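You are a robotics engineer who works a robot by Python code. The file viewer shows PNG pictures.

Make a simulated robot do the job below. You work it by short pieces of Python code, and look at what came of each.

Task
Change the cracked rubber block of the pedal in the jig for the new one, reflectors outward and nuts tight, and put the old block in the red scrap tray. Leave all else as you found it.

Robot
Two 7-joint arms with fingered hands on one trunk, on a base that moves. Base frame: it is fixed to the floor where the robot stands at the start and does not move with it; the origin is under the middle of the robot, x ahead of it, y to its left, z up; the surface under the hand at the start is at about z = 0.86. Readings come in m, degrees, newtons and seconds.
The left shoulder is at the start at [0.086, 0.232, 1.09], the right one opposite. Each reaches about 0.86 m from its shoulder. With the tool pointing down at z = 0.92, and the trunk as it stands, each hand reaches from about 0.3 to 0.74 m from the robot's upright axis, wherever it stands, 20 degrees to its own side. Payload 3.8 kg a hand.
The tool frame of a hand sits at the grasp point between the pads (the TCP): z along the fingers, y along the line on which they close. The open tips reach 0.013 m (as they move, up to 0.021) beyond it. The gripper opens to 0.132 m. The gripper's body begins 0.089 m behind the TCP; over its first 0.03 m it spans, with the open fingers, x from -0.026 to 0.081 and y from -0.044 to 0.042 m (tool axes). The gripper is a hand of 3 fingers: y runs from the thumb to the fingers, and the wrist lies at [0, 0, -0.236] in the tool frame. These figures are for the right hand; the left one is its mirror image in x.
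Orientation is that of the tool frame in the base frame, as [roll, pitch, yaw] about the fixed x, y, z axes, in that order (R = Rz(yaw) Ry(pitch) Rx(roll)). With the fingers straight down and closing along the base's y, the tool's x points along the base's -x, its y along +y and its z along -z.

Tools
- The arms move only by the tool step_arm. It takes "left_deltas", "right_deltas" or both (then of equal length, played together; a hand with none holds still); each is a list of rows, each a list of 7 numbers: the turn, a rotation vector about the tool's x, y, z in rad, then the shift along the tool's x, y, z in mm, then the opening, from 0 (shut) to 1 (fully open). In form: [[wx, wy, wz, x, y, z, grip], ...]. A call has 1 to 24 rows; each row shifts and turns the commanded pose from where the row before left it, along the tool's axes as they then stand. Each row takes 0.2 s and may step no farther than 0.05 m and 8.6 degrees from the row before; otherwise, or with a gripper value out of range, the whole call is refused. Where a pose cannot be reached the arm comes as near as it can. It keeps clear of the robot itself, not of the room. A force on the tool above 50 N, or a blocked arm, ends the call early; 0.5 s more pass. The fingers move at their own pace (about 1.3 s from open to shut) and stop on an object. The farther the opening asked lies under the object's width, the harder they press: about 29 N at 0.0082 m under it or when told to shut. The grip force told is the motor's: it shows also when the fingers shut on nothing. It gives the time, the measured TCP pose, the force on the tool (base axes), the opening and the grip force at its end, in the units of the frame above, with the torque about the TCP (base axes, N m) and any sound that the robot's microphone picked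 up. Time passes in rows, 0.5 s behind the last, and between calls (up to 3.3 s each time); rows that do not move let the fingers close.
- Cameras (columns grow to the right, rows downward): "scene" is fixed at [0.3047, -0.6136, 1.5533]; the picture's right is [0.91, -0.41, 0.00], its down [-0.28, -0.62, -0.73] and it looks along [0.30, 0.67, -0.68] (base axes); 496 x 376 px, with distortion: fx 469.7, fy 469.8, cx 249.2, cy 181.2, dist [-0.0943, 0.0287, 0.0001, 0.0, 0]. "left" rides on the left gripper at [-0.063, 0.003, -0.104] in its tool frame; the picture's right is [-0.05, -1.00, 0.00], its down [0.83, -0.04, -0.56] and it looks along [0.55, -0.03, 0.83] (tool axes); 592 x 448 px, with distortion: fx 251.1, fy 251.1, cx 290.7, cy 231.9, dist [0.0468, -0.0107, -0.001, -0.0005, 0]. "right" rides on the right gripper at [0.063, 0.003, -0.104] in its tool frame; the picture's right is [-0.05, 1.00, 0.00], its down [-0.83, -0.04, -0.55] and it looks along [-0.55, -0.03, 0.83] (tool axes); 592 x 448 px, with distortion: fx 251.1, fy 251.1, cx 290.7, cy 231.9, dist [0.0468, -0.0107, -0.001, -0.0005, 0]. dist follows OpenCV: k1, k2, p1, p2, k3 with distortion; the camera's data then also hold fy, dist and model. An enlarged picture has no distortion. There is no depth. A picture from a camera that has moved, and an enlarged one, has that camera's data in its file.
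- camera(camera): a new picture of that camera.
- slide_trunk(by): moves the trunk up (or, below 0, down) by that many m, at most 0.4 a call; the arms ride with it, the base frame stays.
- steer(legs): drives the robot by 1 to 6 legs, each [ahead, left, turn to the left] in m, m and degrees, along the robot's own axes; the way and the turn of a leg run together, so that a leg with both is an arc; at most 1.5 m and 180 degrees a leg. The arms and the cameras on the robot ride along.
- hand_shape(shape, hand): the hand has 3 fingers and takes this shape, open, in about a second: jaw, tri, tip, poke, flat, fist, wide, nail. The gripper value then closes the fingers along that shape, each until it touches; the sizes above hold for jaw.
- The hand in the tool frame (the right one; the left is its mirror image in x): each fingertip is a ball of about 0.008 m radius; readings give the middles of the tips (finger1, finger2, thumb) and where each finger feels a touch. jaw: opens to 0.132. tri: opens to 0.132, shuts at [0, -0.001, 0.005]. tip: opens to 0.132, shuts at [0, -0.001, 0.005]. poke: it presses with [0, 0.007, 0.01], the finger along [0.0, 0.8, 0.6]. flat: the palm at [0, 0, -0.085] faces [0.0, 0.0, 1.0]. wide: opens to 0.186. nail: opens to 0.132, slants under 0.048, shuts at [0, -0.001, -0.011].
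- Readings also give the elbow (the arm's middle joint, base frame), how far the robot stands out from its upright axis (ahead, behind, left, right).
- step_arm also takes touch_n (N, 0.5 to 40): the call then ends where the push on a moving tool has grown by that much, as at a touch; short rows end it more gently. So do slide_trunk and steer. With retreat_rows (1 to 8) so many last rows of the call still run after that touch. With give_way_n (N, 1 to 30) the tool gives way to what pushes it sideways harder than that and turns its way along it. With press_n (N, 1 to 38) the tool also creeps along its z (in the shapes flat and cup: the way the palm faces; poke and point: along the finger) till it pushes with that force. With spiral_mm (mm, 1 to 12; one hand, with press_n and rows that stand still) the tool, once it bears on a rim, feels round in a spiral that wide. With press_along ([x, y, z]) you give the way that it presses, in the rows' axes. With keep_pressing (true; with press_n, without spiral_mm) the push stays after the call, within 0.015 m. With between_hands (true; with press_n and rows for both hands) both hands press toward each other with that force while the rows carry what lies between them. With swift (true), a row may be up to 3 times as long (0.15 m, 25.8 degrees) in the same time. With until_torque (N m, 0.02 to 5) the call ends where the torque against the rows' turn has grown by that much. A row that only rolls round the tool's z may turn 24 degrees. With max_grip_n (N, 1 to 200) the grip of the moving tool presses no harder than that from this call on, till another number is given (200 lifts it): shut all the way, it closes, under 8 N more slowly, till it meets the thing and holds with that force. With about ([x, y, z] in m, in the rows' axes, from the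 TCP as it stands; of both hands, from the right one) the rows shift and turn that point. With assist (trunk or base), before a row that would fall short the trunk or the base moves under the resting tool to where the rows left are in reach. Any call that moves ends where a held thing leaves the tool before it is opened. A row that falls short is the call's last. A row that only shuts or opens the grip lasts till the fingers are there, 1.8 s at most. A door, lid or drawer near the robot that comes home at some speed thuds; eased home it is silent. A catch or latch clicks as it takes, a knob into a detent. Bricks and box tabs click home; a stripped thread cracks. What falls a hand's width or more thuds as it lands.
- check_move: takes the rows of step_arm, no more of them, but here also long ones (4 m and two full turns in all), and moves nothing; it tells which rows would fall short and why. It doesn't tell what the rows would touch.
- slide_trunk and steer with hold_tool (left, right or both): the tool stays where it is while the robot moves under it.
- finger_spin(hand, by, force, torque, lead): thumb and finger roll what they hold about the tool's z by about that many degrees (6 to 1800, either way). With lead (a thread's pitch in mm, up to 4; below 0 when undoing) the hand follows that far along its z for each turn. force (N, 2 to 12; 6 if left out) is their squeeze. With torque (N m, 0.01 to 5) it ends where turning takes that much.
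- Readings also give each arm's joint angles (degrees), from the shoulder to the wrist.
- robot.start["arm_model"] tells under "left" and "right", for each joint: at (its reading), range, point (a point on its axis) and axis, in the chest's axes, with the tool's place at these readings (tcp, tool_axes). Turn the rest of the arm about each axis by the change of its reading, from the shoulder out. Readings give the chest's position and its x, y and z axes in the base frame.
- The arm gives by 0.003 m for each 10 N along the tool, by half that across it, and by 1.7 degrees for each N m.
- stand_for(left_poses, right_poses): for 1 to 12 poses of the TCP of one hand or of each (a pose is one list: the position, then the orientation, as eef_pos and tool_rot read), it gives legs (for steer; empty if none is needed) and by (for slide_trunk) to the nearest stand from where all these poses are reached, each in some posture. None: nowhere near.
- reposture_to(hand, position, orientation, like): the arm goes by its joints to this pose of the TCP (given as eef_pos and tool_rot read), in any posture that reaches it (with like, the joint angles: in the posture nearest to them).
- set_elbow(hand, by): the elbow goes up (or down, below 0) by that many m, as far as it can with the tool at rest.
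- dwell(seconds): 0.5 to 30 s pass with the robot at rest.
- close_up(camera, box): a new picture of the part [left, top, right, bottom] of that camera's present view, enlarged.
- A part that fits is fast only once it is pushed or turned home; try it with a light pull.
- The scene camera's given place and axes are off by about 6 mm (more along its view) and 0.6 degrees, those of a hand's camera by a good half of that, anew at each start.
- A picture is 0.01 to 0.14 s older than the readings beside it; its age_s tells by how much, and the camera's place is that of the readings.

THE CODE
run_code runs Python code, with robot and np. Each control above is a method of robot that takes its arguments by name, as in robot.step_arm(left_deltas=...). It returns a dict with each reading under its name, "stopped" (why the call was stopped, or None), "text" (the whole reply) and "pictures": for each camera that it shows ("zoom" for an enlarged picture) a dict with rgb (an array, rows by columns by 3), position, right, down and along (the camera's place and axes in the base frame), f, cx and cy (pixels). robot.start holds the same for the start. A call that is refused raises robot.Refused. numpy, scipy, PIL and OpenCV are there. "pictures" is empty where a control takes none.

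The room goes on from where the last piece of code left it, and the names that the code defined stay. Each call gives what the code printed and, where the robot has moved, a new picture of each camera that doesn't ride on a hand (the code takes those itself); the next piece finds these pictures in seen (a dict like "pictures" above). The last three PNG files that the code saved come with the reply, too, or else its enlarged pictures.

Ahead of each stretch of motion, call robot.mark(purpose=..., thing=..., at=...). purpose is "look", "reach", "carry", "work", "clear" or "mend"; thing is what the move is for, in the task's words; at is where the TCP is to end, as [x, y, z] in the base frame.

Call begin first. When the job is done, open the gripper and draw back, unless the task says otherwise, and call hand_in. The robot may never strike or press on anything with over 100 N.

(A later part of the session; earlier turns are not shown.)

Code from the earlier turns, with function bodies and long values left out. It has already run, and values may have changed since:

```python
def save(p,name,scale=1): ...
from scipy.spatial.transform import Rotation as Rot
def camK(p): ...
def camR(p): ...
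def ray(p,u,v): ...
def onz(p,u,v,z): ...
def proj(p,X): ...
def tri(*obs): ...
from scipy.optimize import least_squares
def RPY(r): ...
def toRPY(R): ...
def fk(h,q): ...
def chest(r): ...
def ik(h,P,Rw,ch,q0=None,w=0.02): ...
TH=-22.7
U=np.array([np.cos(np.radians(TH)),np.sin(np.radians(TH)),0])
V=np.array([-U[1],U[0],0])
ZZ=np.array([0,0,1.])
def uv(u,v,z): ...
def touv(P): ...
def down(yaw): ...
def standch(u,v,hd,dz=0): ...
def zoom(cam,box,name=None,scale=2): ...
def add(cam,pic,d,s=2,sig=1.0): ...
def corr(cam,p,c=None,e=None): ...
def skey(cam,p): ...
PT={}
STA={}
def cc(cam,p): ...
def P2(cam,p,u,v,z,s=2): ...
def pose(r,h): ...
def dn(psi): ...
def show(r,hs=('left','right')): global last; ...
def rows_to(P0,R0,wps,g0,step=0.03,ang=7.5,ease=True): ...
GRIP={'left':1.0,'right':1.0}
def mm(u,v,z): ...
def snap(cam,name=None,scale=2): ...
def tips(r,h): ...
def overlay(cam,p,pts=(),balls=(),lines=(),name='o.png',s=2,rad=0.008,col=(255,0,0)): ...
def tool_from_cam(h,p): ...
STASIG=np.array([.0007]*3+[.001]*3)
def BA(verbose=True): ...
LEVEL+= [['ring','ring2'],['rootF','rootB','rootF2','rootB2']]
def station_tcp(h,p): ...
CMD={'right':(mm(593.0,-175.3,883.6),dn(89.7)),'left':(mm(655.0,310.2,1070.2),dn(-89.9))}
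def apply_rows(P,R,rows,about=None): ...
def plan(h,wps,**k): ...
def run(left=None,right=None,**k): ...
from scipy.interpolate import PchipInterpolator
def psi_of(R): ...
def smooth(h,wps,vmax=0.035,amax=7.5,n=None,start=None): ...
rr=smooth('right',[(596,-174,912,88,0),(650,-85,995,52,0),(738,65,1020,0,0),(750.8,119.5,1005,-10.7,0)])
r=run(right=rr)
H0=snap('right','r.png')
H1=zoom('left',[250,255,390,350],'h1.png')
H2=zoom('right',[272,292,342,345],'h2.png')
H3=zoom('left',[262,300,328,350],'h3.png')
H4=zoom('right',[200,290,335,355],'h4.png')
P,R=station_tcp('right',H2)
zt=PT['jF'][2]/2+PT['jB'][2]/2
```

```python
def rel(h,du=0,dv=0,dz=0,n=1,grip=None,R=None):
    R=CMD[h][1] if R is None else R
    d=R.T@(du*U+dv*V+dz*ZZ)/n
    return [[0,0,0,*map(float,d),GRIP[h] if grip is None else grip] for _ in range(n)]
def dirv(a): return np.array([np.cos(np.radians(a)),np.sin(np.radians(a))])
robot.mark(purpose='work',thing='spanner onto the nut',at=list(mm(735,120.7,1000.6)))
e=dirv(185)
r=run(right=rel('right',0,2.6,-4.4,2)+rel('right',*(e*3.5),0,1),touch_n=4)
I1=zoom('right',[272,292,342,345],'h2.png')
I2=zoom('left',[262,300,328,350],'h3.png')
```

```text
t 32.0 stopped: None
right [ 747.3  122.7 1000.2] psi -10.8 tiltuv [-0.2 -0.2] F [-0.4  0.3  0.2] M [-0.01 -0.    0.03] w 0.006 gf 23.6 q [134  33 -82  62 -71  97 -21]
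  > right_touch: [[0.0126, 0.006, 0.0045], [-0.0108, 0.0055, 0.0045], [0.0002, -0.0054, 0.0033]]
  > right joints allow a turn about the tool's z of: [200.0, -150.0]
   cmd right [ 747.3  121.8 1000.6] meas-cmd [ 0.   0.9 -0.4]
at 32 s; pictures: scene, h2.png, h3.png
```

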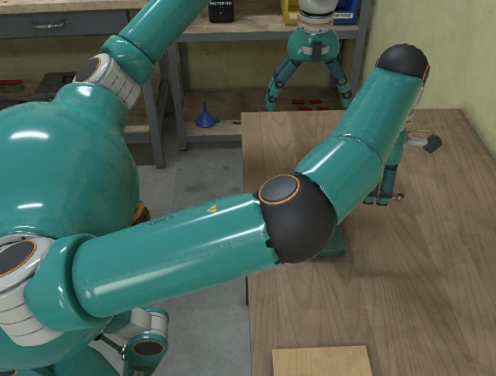

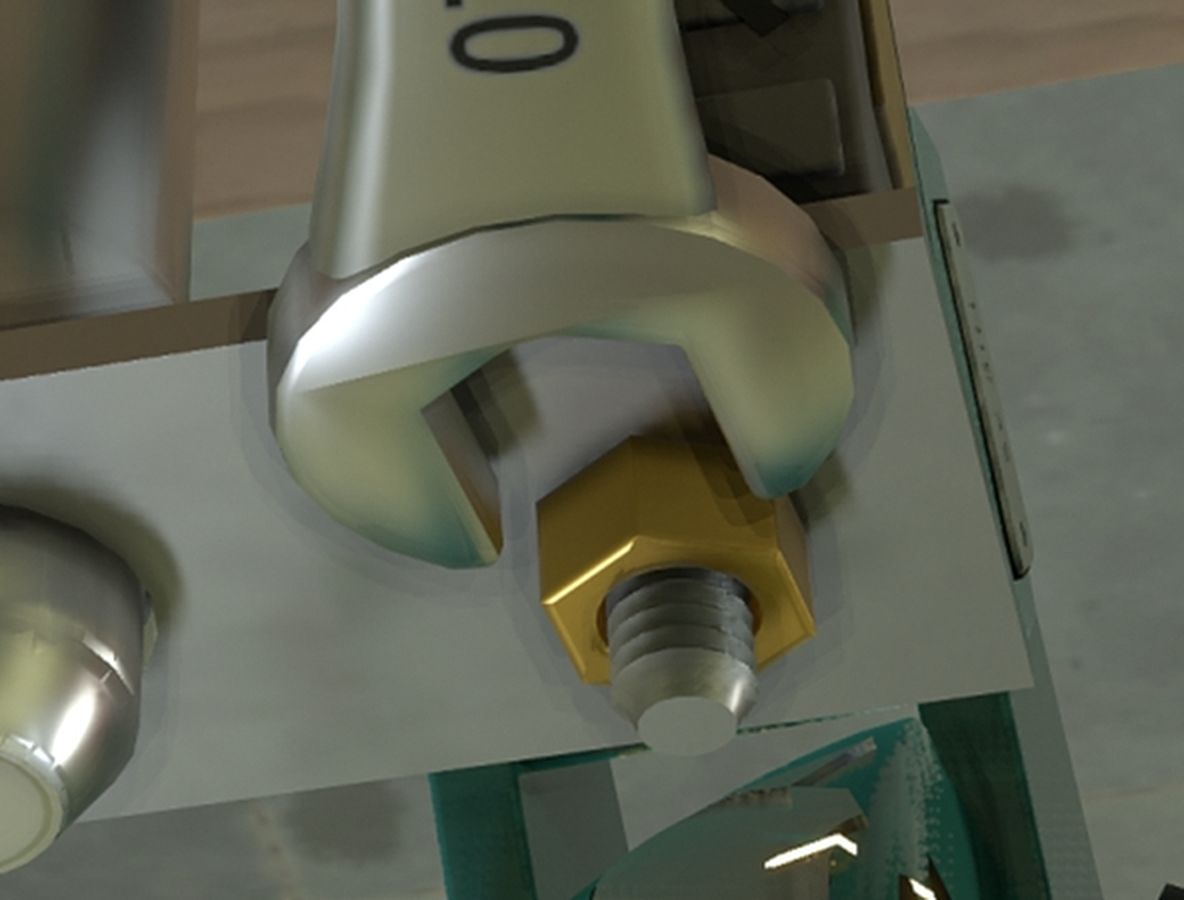

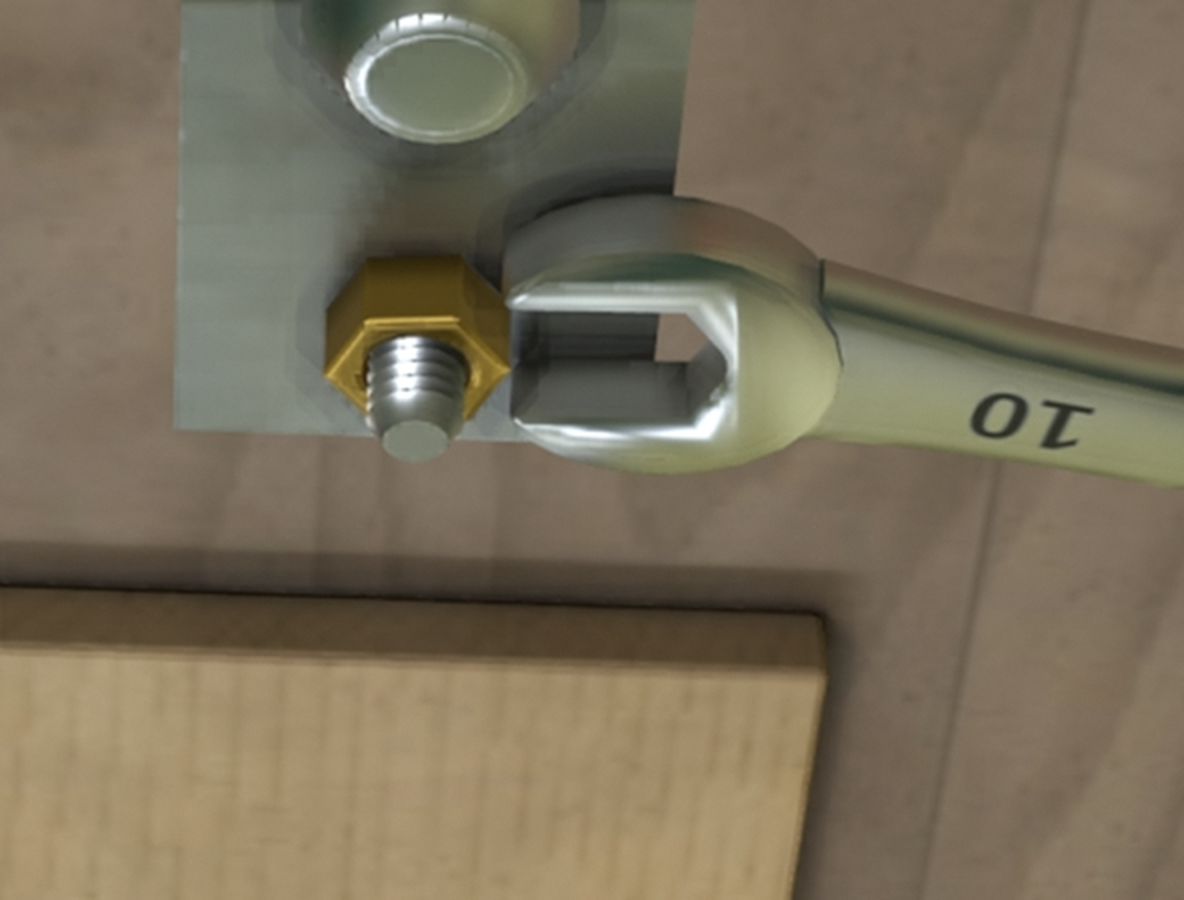

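```python
def locate(cam,p,d,s=2,sig=1.0):
    def f(e):
        q=corr(cam,p,None,e)
        return np.r_[np.concatenate([(proj(q,PT[n])[0]-(np.array(uv_)+.5)/s+.5)/sig for n,uv_ in d.items()]),e/STASIG]
    sol=least_squares(f,np.zeros(6),x_scale=1e-3);STA[skey(cam,p)]=sol.x
    print('  locate',cam,np.abs(f(sol.x)[:-6]).max().round(2),(sol.x[:3]*1000).round(2));return cc(cam,p)
def T2(*obs,s=2):
    X,e=tri(*[(q,(u+.5)/s-.5,(v+.5)/s-.5) for q,u,v in obs]);return touv(X)*1000,e
def jawreport(qr,ql,rF,lF,rB,lB,nut,ang):
    a,ea=T2((qr,*rF),(ql,*lF));b,eb=T2((qr,*rB),(ql,*lB));m=(a+b)/2;e=dirv(ang);nrm=np.array([-e[1],e[0]])
    c=m[:2]+2.9*e;d=np.array(nut)-c
    print('roots',a.round(2),ea,b.round(2),eb,'\n to go along',(d@e).round(2),'lateral (left of jaw dir)',(d@nrm).round(2),'duv',d.round(2),'top z',m[2].round(2),'rootline dir',np.degrees(np.arctan2(*(a-b)[1::-1])).round(1))
NUT={'A':np.array([657.25,133.1]),'B':np.array([657.4,195.3])}
qr=locate('right',I1,dict(sA=(686,725),pFR=(1033,686),pBR=(922,237),a0=(636,541),a1=(541,603),a4=(816,635)))
ql=locate('left',I2,dict(sA=(415,440),pFR=(174,429),dome=(441,85),a0=(510,368),a3=(326,372)))
jawreport(qr,ql,(421,411),(685,313),(683,346),(694,423),NUT['A'],185)
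```

```text
locate right 3.66 [-0.12  1.29 -0.05]
  locate left 0.7 [-0.47  0.13  0.11]
roots [673.14 140.07 995.74] [0.03, 0.03] [674.47 129.48 995.7 ] [0.01, 0.01] 
 to go along 13.74 lateral (left of jaw dir) 0.23 duv [-13.67  -1.42] top z 995.72 rootline dir 97.1
at 32 s; pictures: none, as the robot has not moved
```

```python
r=run(right=rel('right',-13.67,-1.42,0,5),touch_n=4)
I1=zoom('right',[272,292,342,345],'h2.png')
I2=zoom('left',[262,300,328,350],'h3.png')
```

```text
t 33.5 stopped: None
right [ 735.   122.3 1001.5] psi -10.9 tiltuv [-0.2 -0.2] F [ 2.7 -0.7 -0.8] M [ 0.01 -0.06 -0.02] w 0.006 gf 23.9 q [134  35 -81  67 -71  96 -18]
  > right_touch: [[0.0121, 0.0062, 0.0037], [-0.0109, 0.0061, 0.0059], [0.0003, -0.005, 0.0038]]
  > right joints allow a turn about the tool's z of: [210.0, -150.0]
   cmd right [ 733.6  120.4 1000.6] meas-cmd [1.4 2.  0.9]
at 33 s; pictures: scene, h2.png, h3.png
```

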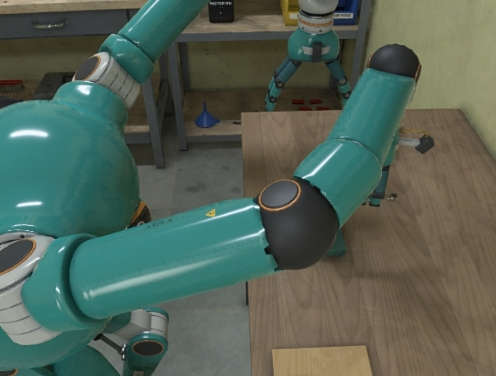

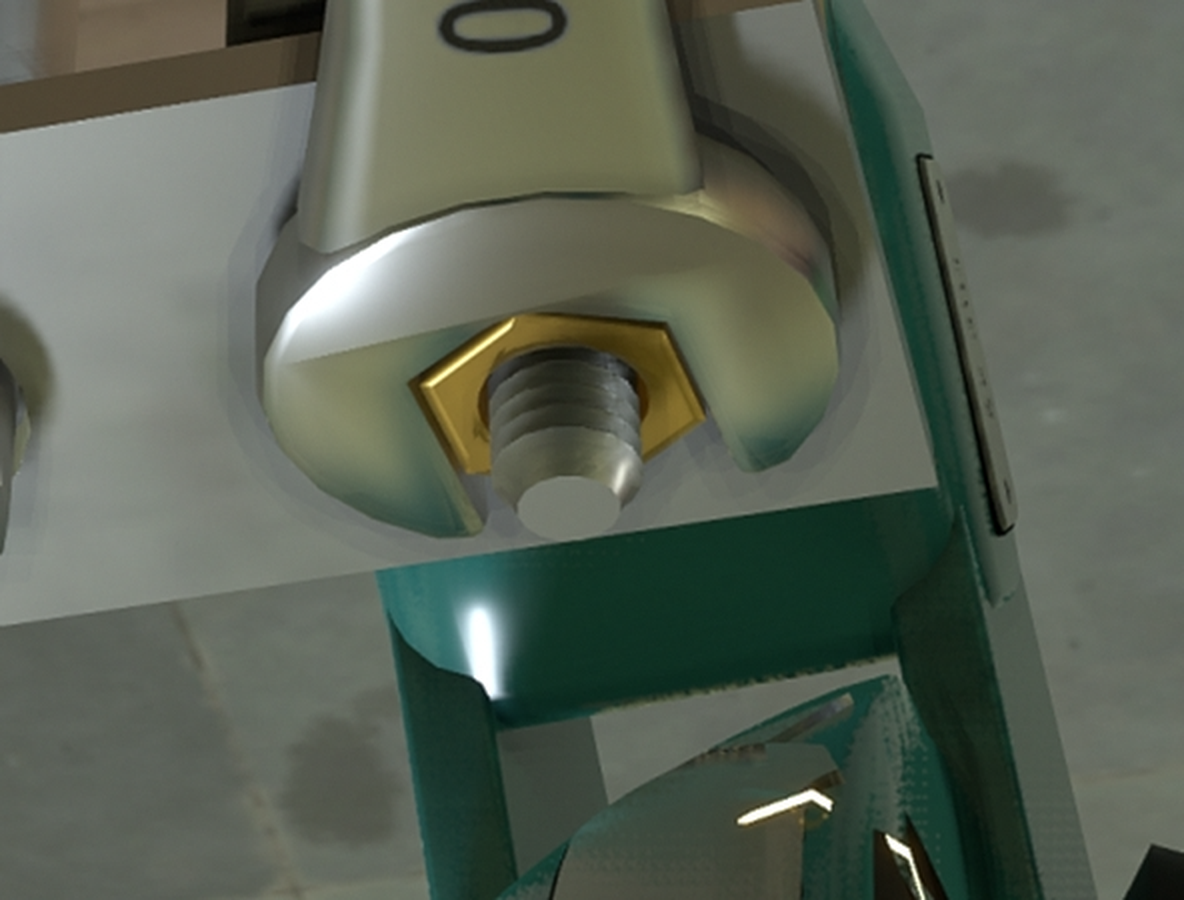

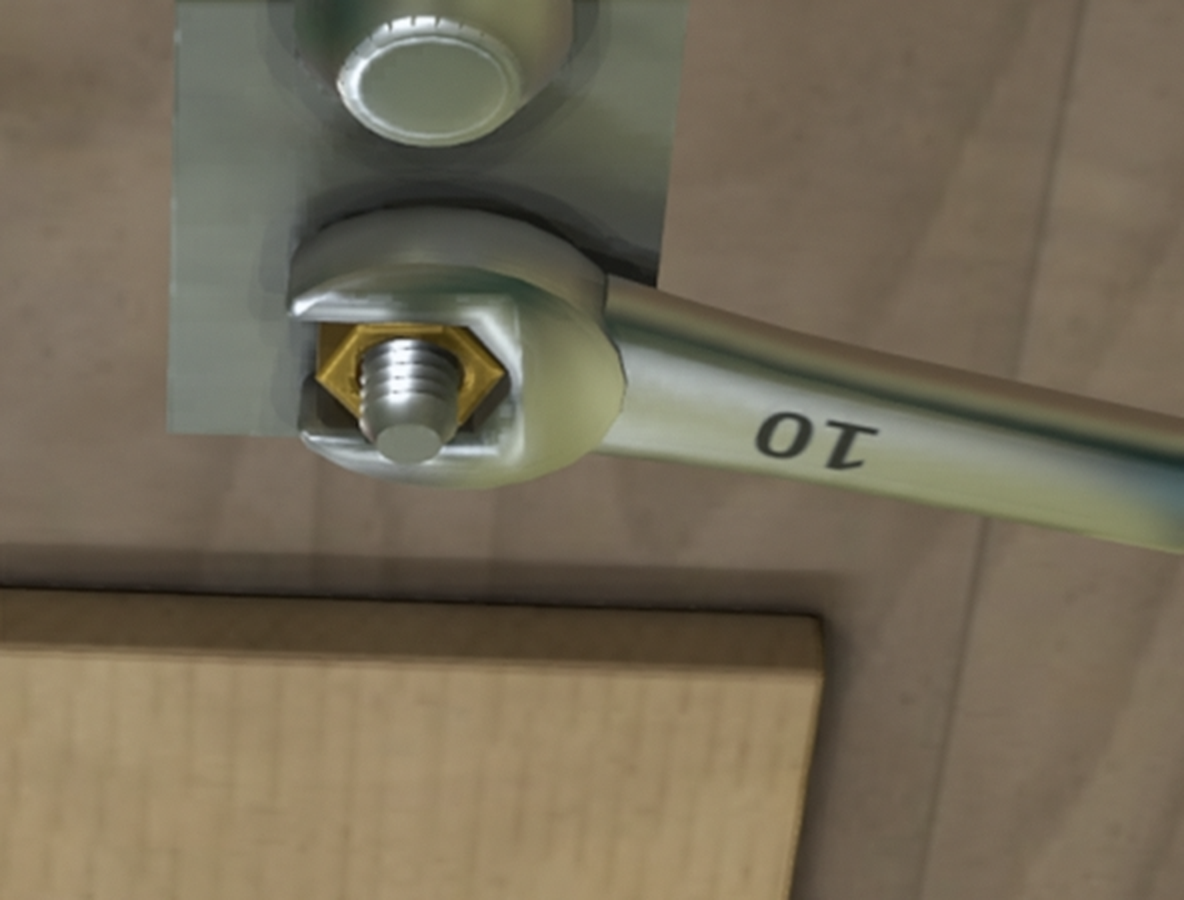

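```python
def nutT(r,nut):
    P,R=pose(r,'right');F=np.array(r['right_ft_force']);M=np.array(r['right_moment']);N=mm(*nut,995)
    return float((M+np.cross(P-N,F))[2])
def turn_rows(h,piv,deg,n,extra=(0,0,0)):
    P,R=CMD[h];w=[]
    for k in range(1,n+1):
        Q=Rot.from_euler('z',deg*k/n,degrees=True).as_matrix();C=mm(*piv,0)
        w.append((C+Q@(P-C)+mm(*extra)*k/n,Q@R,GRIP[h],1.0))
    return rows_to(P,R,w,GRIP[h],ang=8.5)
PIVA=NUT['A']+np.array([-0.8,-1.0])   # commanded pose sits a little off the measured one
robot.mark(purpose='work',thing='loosen the nut over the cracked block',at=list(mm(733,150,1000.6)))
r=run(right=turn_rows('right',PIVA,5,4))
print('T',nutT(r,NUT['A']),r['right_fingertips'])
I1=zoom('right',[200,90,410,360],'h2.png')
I2=zoom('left',[250,255,390,350],'h3.png')
```

```text
t 34.7 stopped: None
right [736.7 127.5 999. ] psi -5.7 tiltuv [-0.  -0.2] F [ 3.4 -0.7  0.2] M [-0.02 -0.04 -0.02] w 0.0061 gf 23.6 q [134  34 -81  66 -72  96 -23]
  > right_touch: [[0.0115, 0.0067, 0.0045], [-0.0109, 0.0057, 0.0039], [-0.0003, -0.0043, 0.0037]]
  > right joints allow a turn about the tool's z of: [220.0, -150.0]
   cmd right [ 734.4  127.1 1000.6] meas-cmd [ 2.3  0.3 -1.6]
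T -0.0582215801150234 [[0.0121, 0.0109, 0.0049], [-0.0113, 0.0119, 0.0047], [0.0002, -0.011, 0.0036]]
at 35 s; pictures: scene, h2.png, h3.png
```

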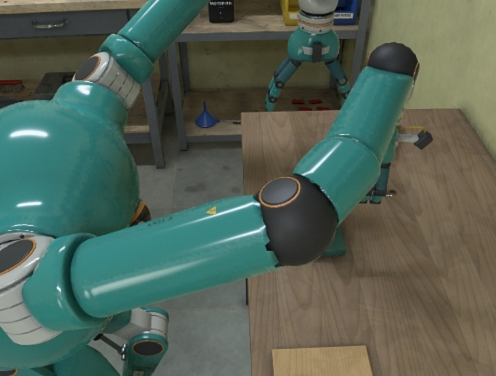

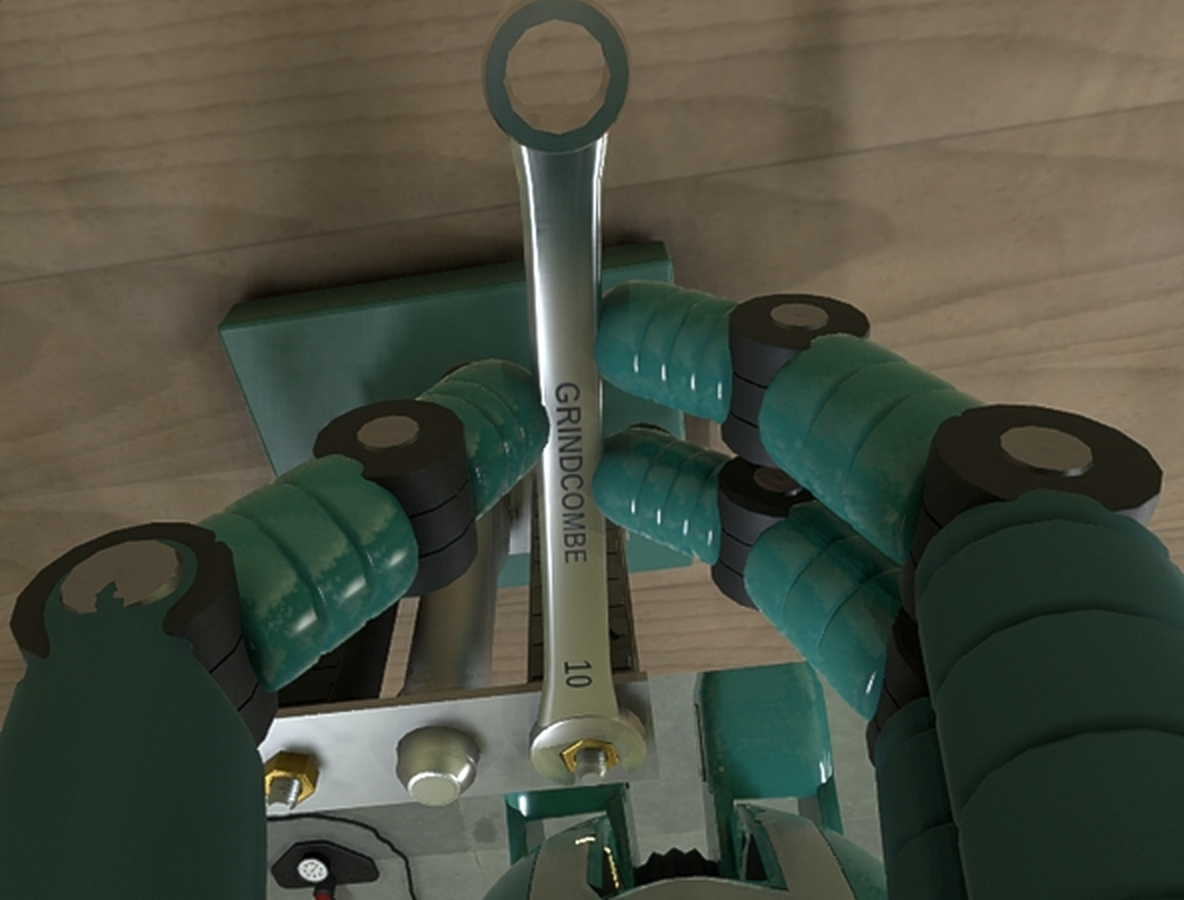

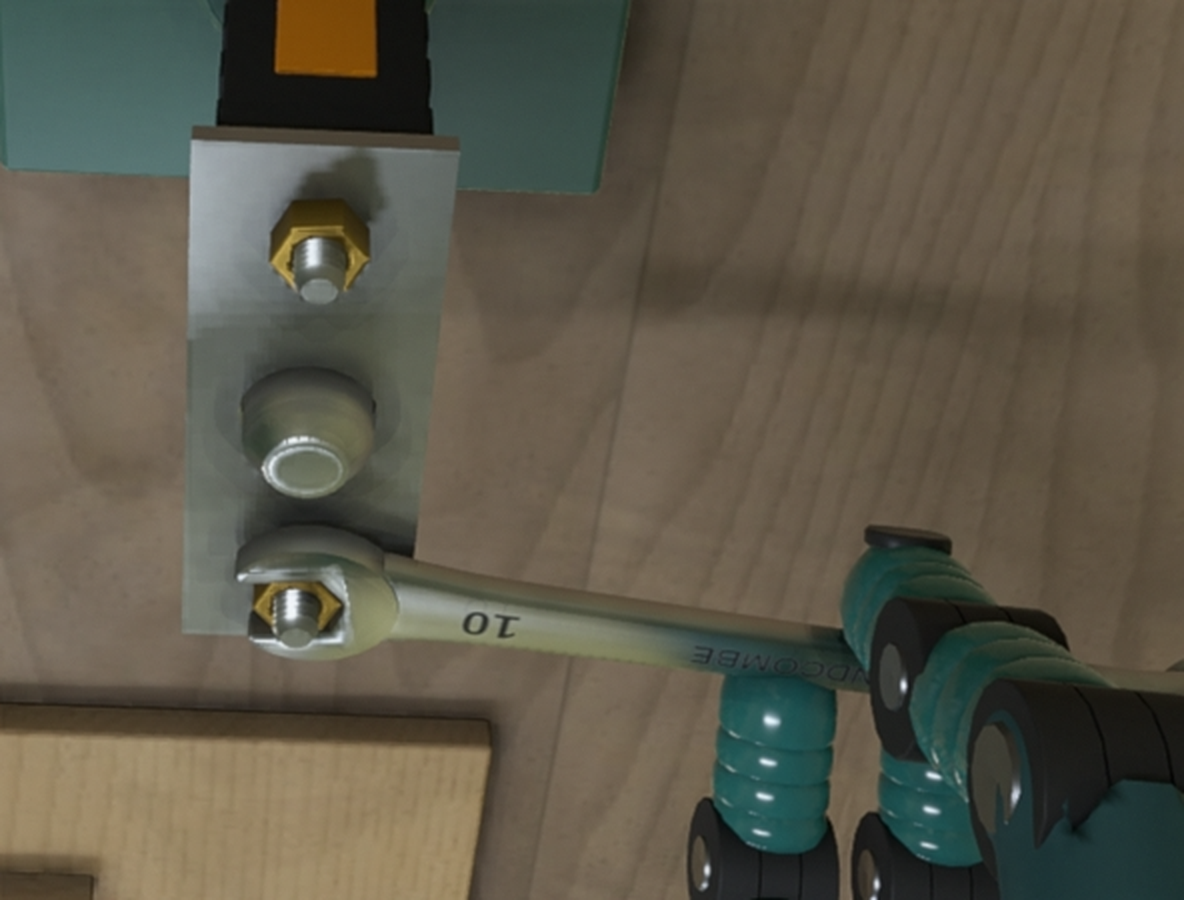

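```python
for i in range(3):
    r=run(right=turn_rows('right',PIVA,2.5,2))
    T=nutT(r,NUT['A']);print('T',round(T,2),r['right_fingertips'])
    if abs(T)>0.5: break
I1=zoom('right',[200,90,410,360],'h2.png')
I2=zoom('left',[250,255,390,350],'h3.png')
```

```text
t 35.4 stopped: None
right [736.3 131.  998.8] psi -3.4 tiltuv [-0.3 -0.3] F [ 2.3 -0.7  0. ] M [0. 0. 0.] w 0.0061 gf 23.8 q [134  33 -81  65 -72  97 -25]
  > right_touch: [[0.0122, 0.0055, 0.0046], [-0.0108, 0.0052, 0.0042], [0.0001, -0.0046, 0.004]]
  > right joints allow a turn about the tool's z of: [220.0, -140.0]
   cmd right [ 734.5  130.6 1000.6] meas-cmd [ 1.8  0.4 -1.8]
T -0.05 [[0.0121, 0.0109, 0.0049], [-0.0113, 0.0119, 0.0047], [0.0002, -0.011, 0.0036]]
t 36.1 stopped: None
right [ 735.7  133.  1000.4] psi -0.7 tiltuv [-0. -0.] F [ 2.6 -0.2  0.8] M [ 0.02 -0.04 -0.03] w 0.0061 gf 24.3 q [134  33 -80  65 -72  97 -28]
  > right_touch: [[0.0121, 0.0054, 0.0047], [-0.0106, 0.0046, 0.0039], [0.0003, -0.005, 0.0044]]
  > right joints allow a turn about the tool's z of: [220.0, -140.0]
   cmd right [ 734.5  134.  1000.6] meas-cmd [ 1.2 -1.  -0.2]
T -0.05 [[0.0121, 0.0109, 0.0049], [-0.0118, 0.0099, 0.0044], [0.0002, -0.011, 0.0036]]
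t 36.8 stopped: None
right [736.2 138.2 998.6] psi 1.6 tiltuv [-0.1 -0.1] F [ 3.8 -0.7 -0.3] M [ 0.02 -0.05  0.05] w 0.0061 gf 23.9 q [134  32 -80  64 -72  97 -30]
  > right_touch: [[0.0119, 0.0055, 0.0034], [-0.011, 0.0058, 0.0037], [-0.0003, -0.0048, 0.0042]]
  > right joints allow a turn about the tool's z of: [210.0, -140.0]
   cmd right [ 734.4  137.4 1000.6] meas-cmd [ 1.8  0.8 -2. ]
T -0.02 [[0.0121, 0.0109, 0.0049], [-0.0117, 0.0107, 0.0056], [0.0002, -0.011, 0.0036]]
at 37 s; pictures: scene, h2.png, h3.png
```

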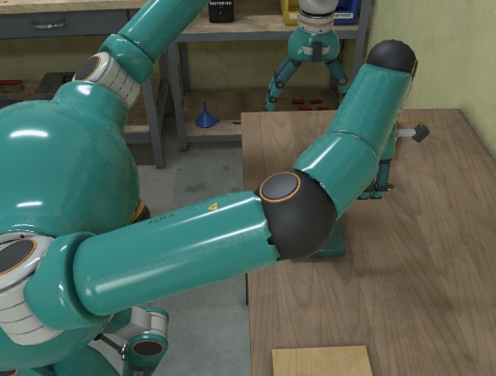

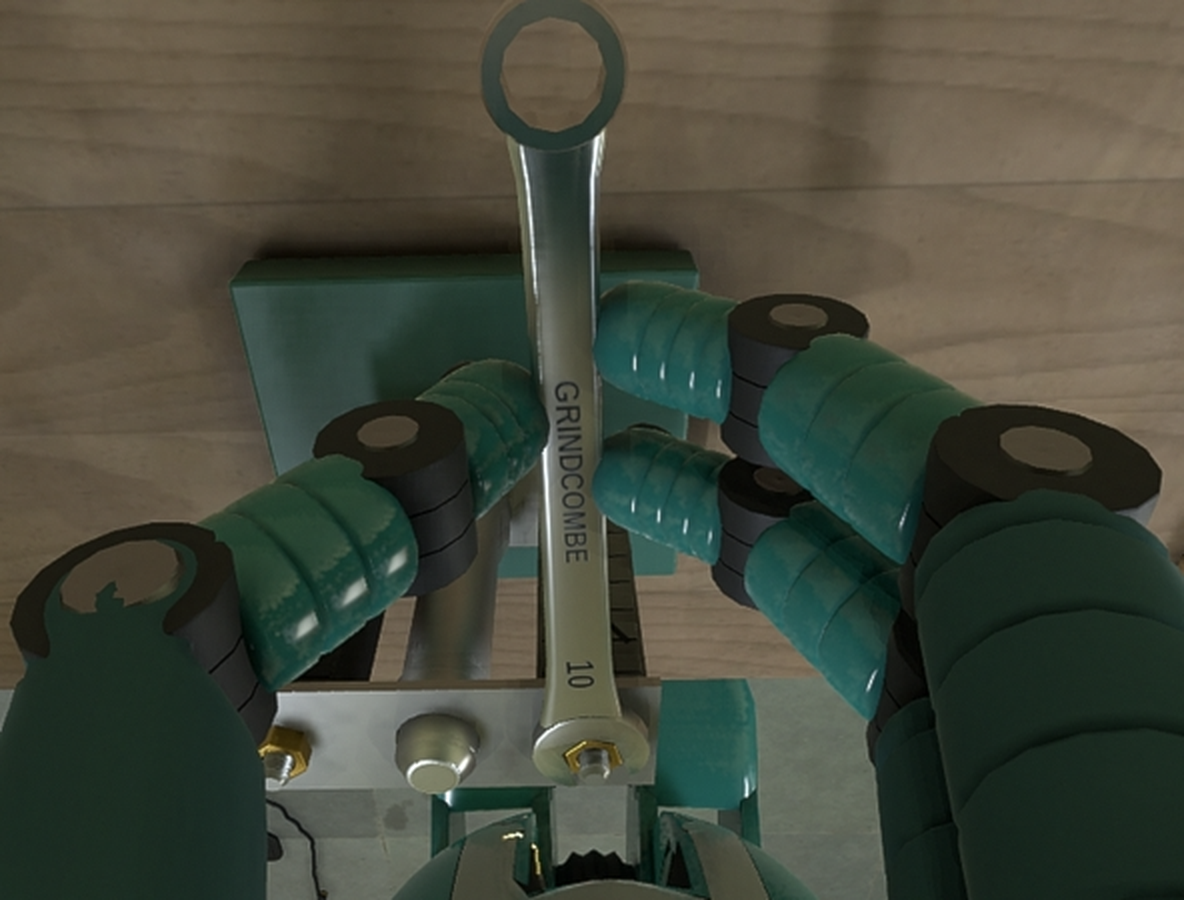

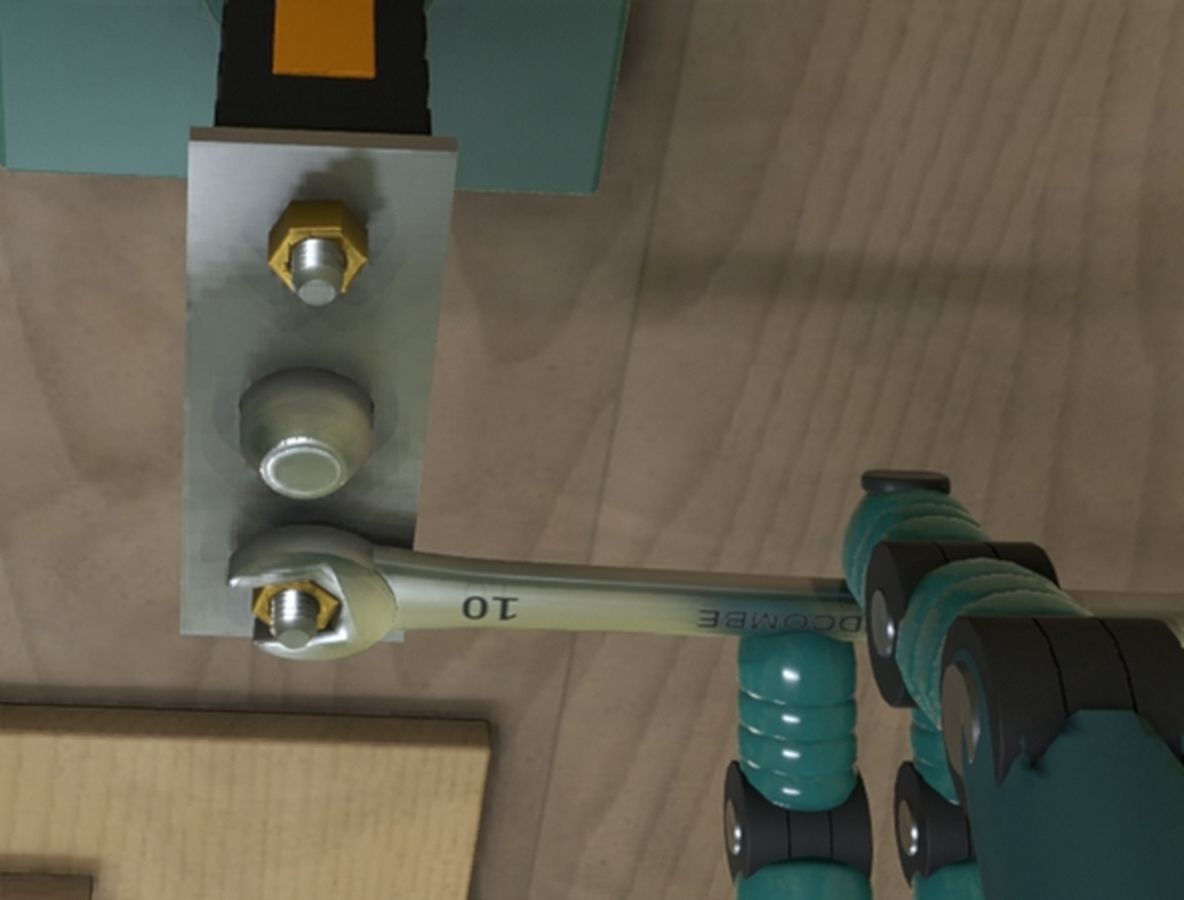

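```python
I1=zoom('right',[272,292,342,345],'h2.png')
I2=zoom('left',[262,300,328,350],'h3.png')
```

```text
at 37 s; pictures: h2.png, h3.png
```

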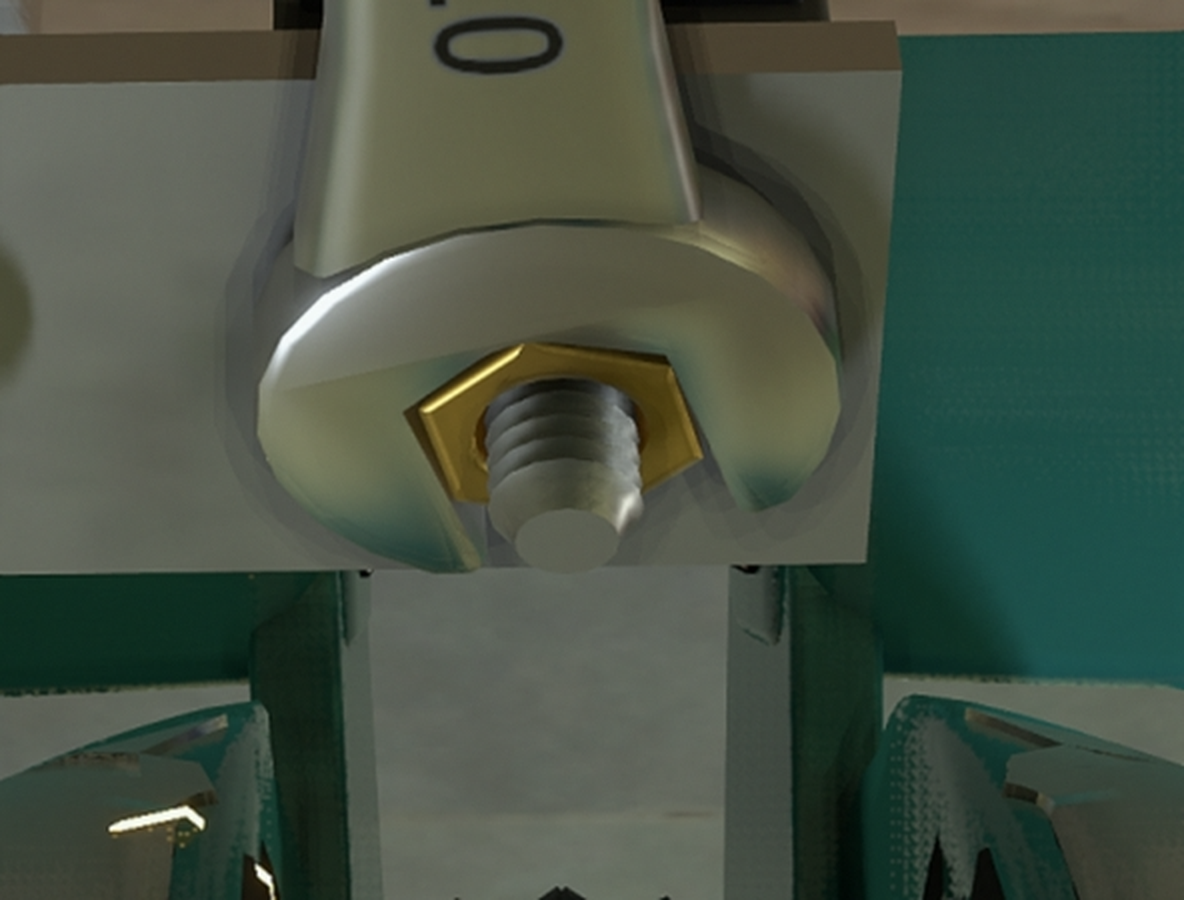

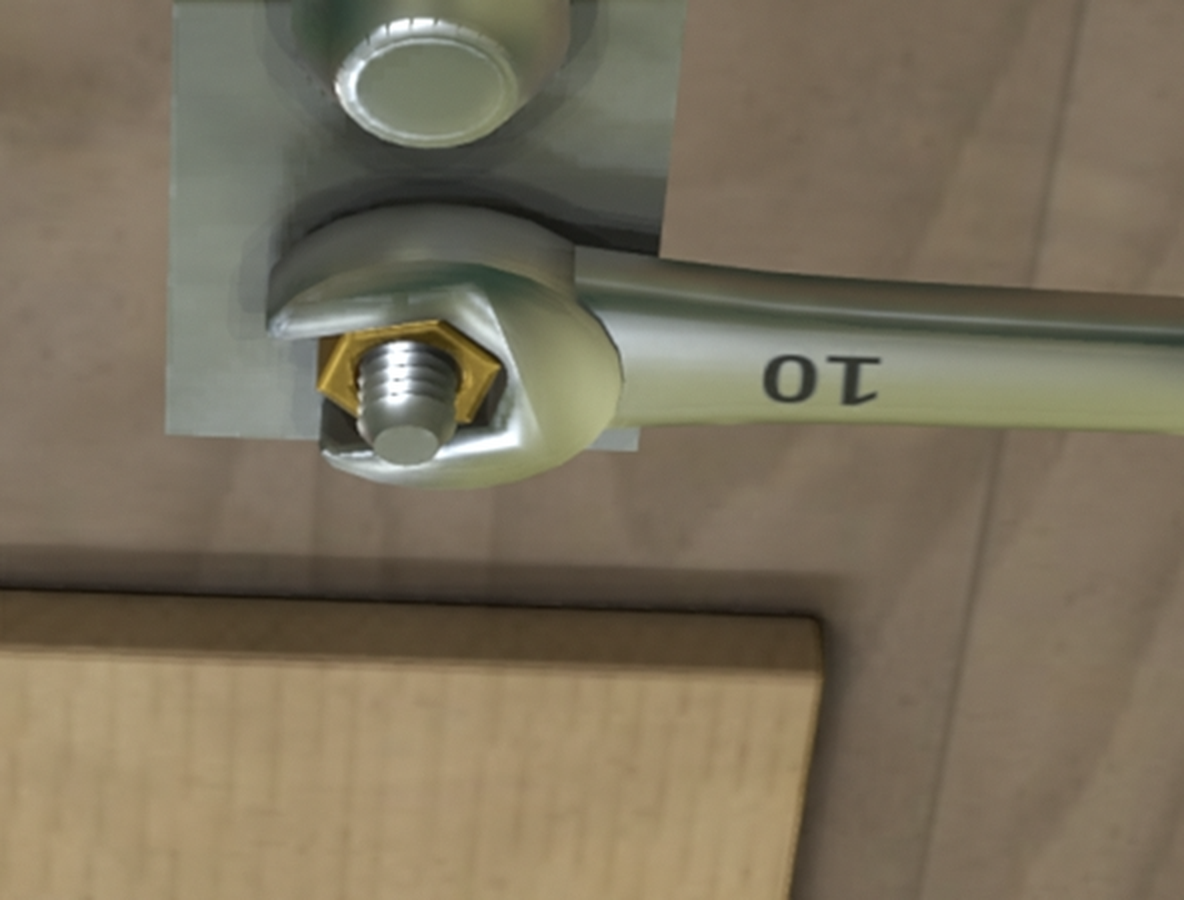

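```python
def about_rows(h,piv,deg,n):
    P,R=CMD[h];a=R.T@(mm(*piv,touv(P)[2]*1000)-P)
    w=R.T@np.array([0,0,np.radians(deg)/n])
    return [[*map(float,w),0,0,0,GRIP[h]] for _ in range(n)],[float(x) for x in a]
rows,ab=about_rows('right',PIVA,15,8);print(ab)
r=run(right=rows,about=ab,until_torque=0.15)
print('T',round(nutT(r,NUT['A']),2),r['right_fingertips'])
I1=zoom('right',[272,292,342,345],'h2.png')
I2=zoom('left',[250,255,390,350],'h3.png')
```

```text
[-0.0780280920603493, 0.002811042831864787, 3.442534606309371e-19]
t 38.8 stopped: None
right [732.2 157.4 998.6] psi 16.5 tiltuv [-0.2 -0.1] F [ 4.3  0.7 -0.2] M [ 0.01 -0.06  0.01] w 0.006 gf 23.5 q [134  29 -79  62 -73  98 -44]
  > right_touch: [[0.0123, 0.0052, 0.005], [-0.0112, 0.0054, 0.0042], [0.0004, -0.0055, 0.004]]
  > right joints allow a turn about the tool's z of: [240.0, -130.0]
   cmd right [ 730.3  157.3 1000.6] meas-cmd [ 1.8  0.1 -2. ]
T -0.04 [[0.0121, 0.0109, 0.0049], [-0.011, 0.0096, 0.0054], [0.0002, -0.011, 0.0036]]
at 39 s; pictures: scene, h2.png, h3.png
```

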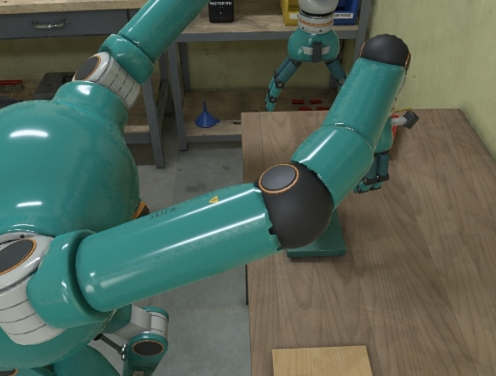

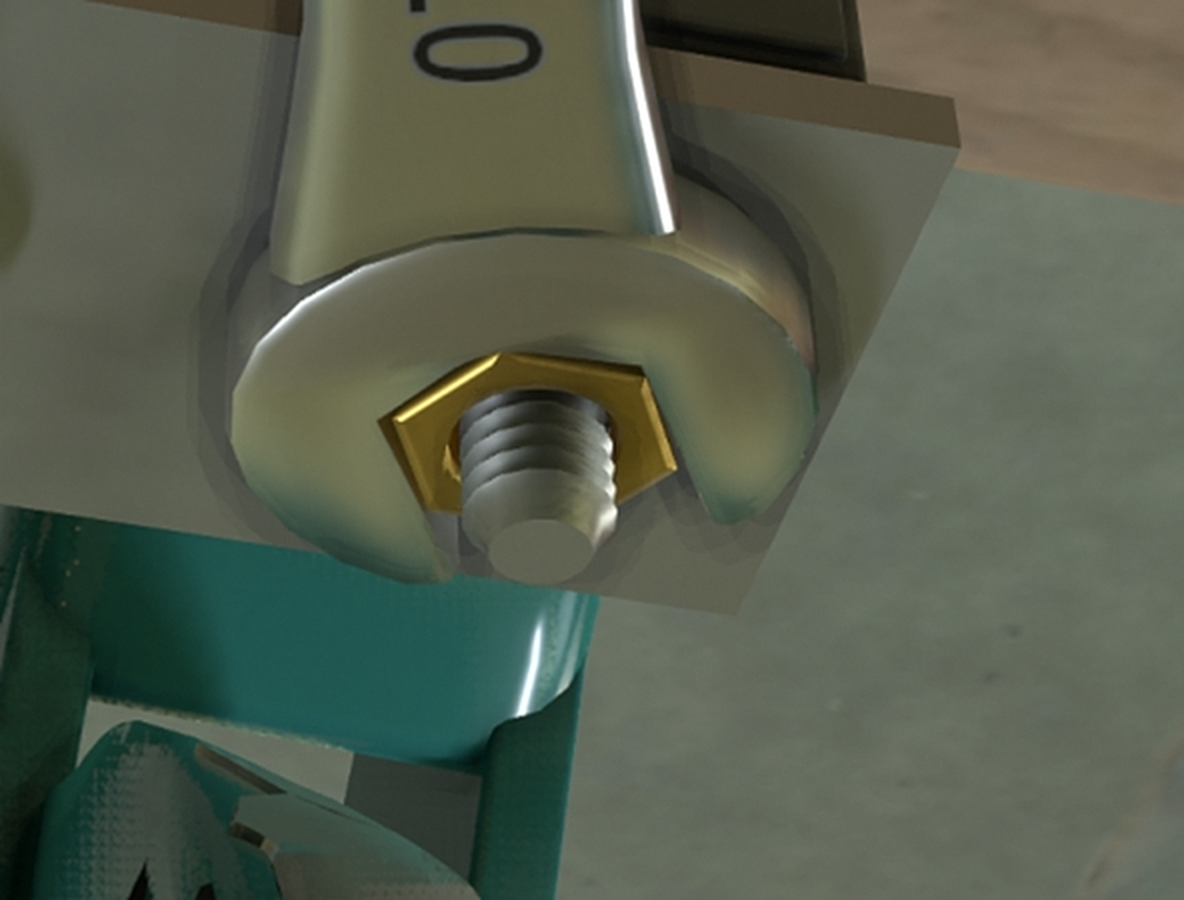

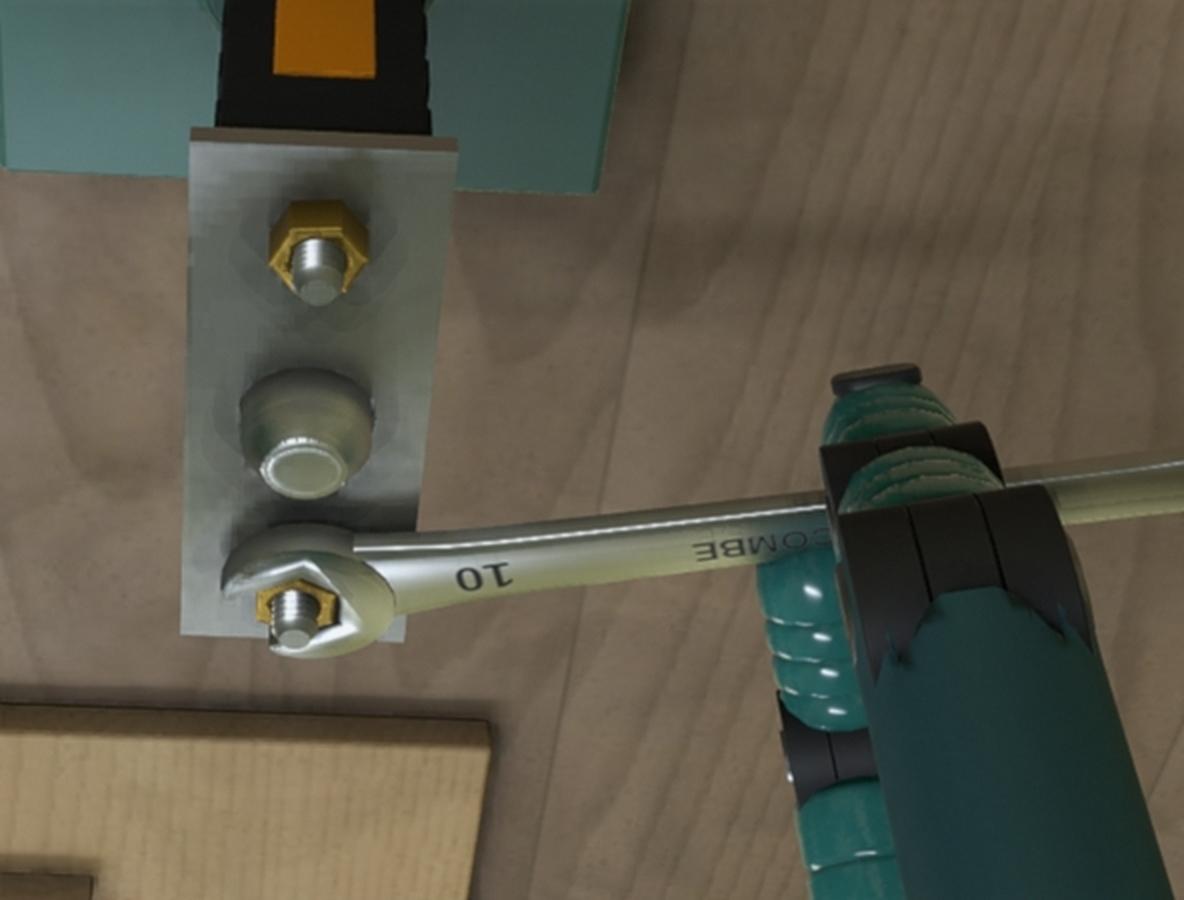

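```python
robot.mark(purpose='work',thing='spanner onto the second nut',at=list(mm(734,182.6,1000.6)))
c=touv(CMD['right'][0])*1000;e=dirv(32.0)
r=run(right=rel('right',*(e*13),0,2)+smooth('right',[(c[0]+e[0]*22,c[1]+e[1]*22,1001.5,12,0),(756,180,1001.5,-8,0),(747.4,183.4,1000.6,-10.7,0)],start=(mm(c[0]+e[0]*13,c[1]+e[1]*13,c[2]),CMD['right'][1])))
I1=zoom('right',[272,292,342,345],'h2.png')
I2=zoom('left',[262,255,334,309],'h3.png')
```

```text
t 40.9 stopped: None
right [748.5 183.9 998.4] psi -10.9 tiltuv [-0.2 -0.2] F [-0.5 -0.4 -0.2] M [ 0.03  0.   -0.02] w 0.006 gf 24.2 q [135  21 -81  48 -73  98 -22]
  > right_touch: [[0.0121, 0.0054, 0.0039], [-0.0105, 0.0048, 0.0036], [0.0001, -0.0048, 0.0042]]
  > right joints allow a turn about the tool's z of: [200.0, -150.0]
   cmd right [ 747.4  183.4 1000.6] meas-cmd [ 1.1  0.5 -2.2]
at 41 s; pictures: scene, h2.png, h3.png
```

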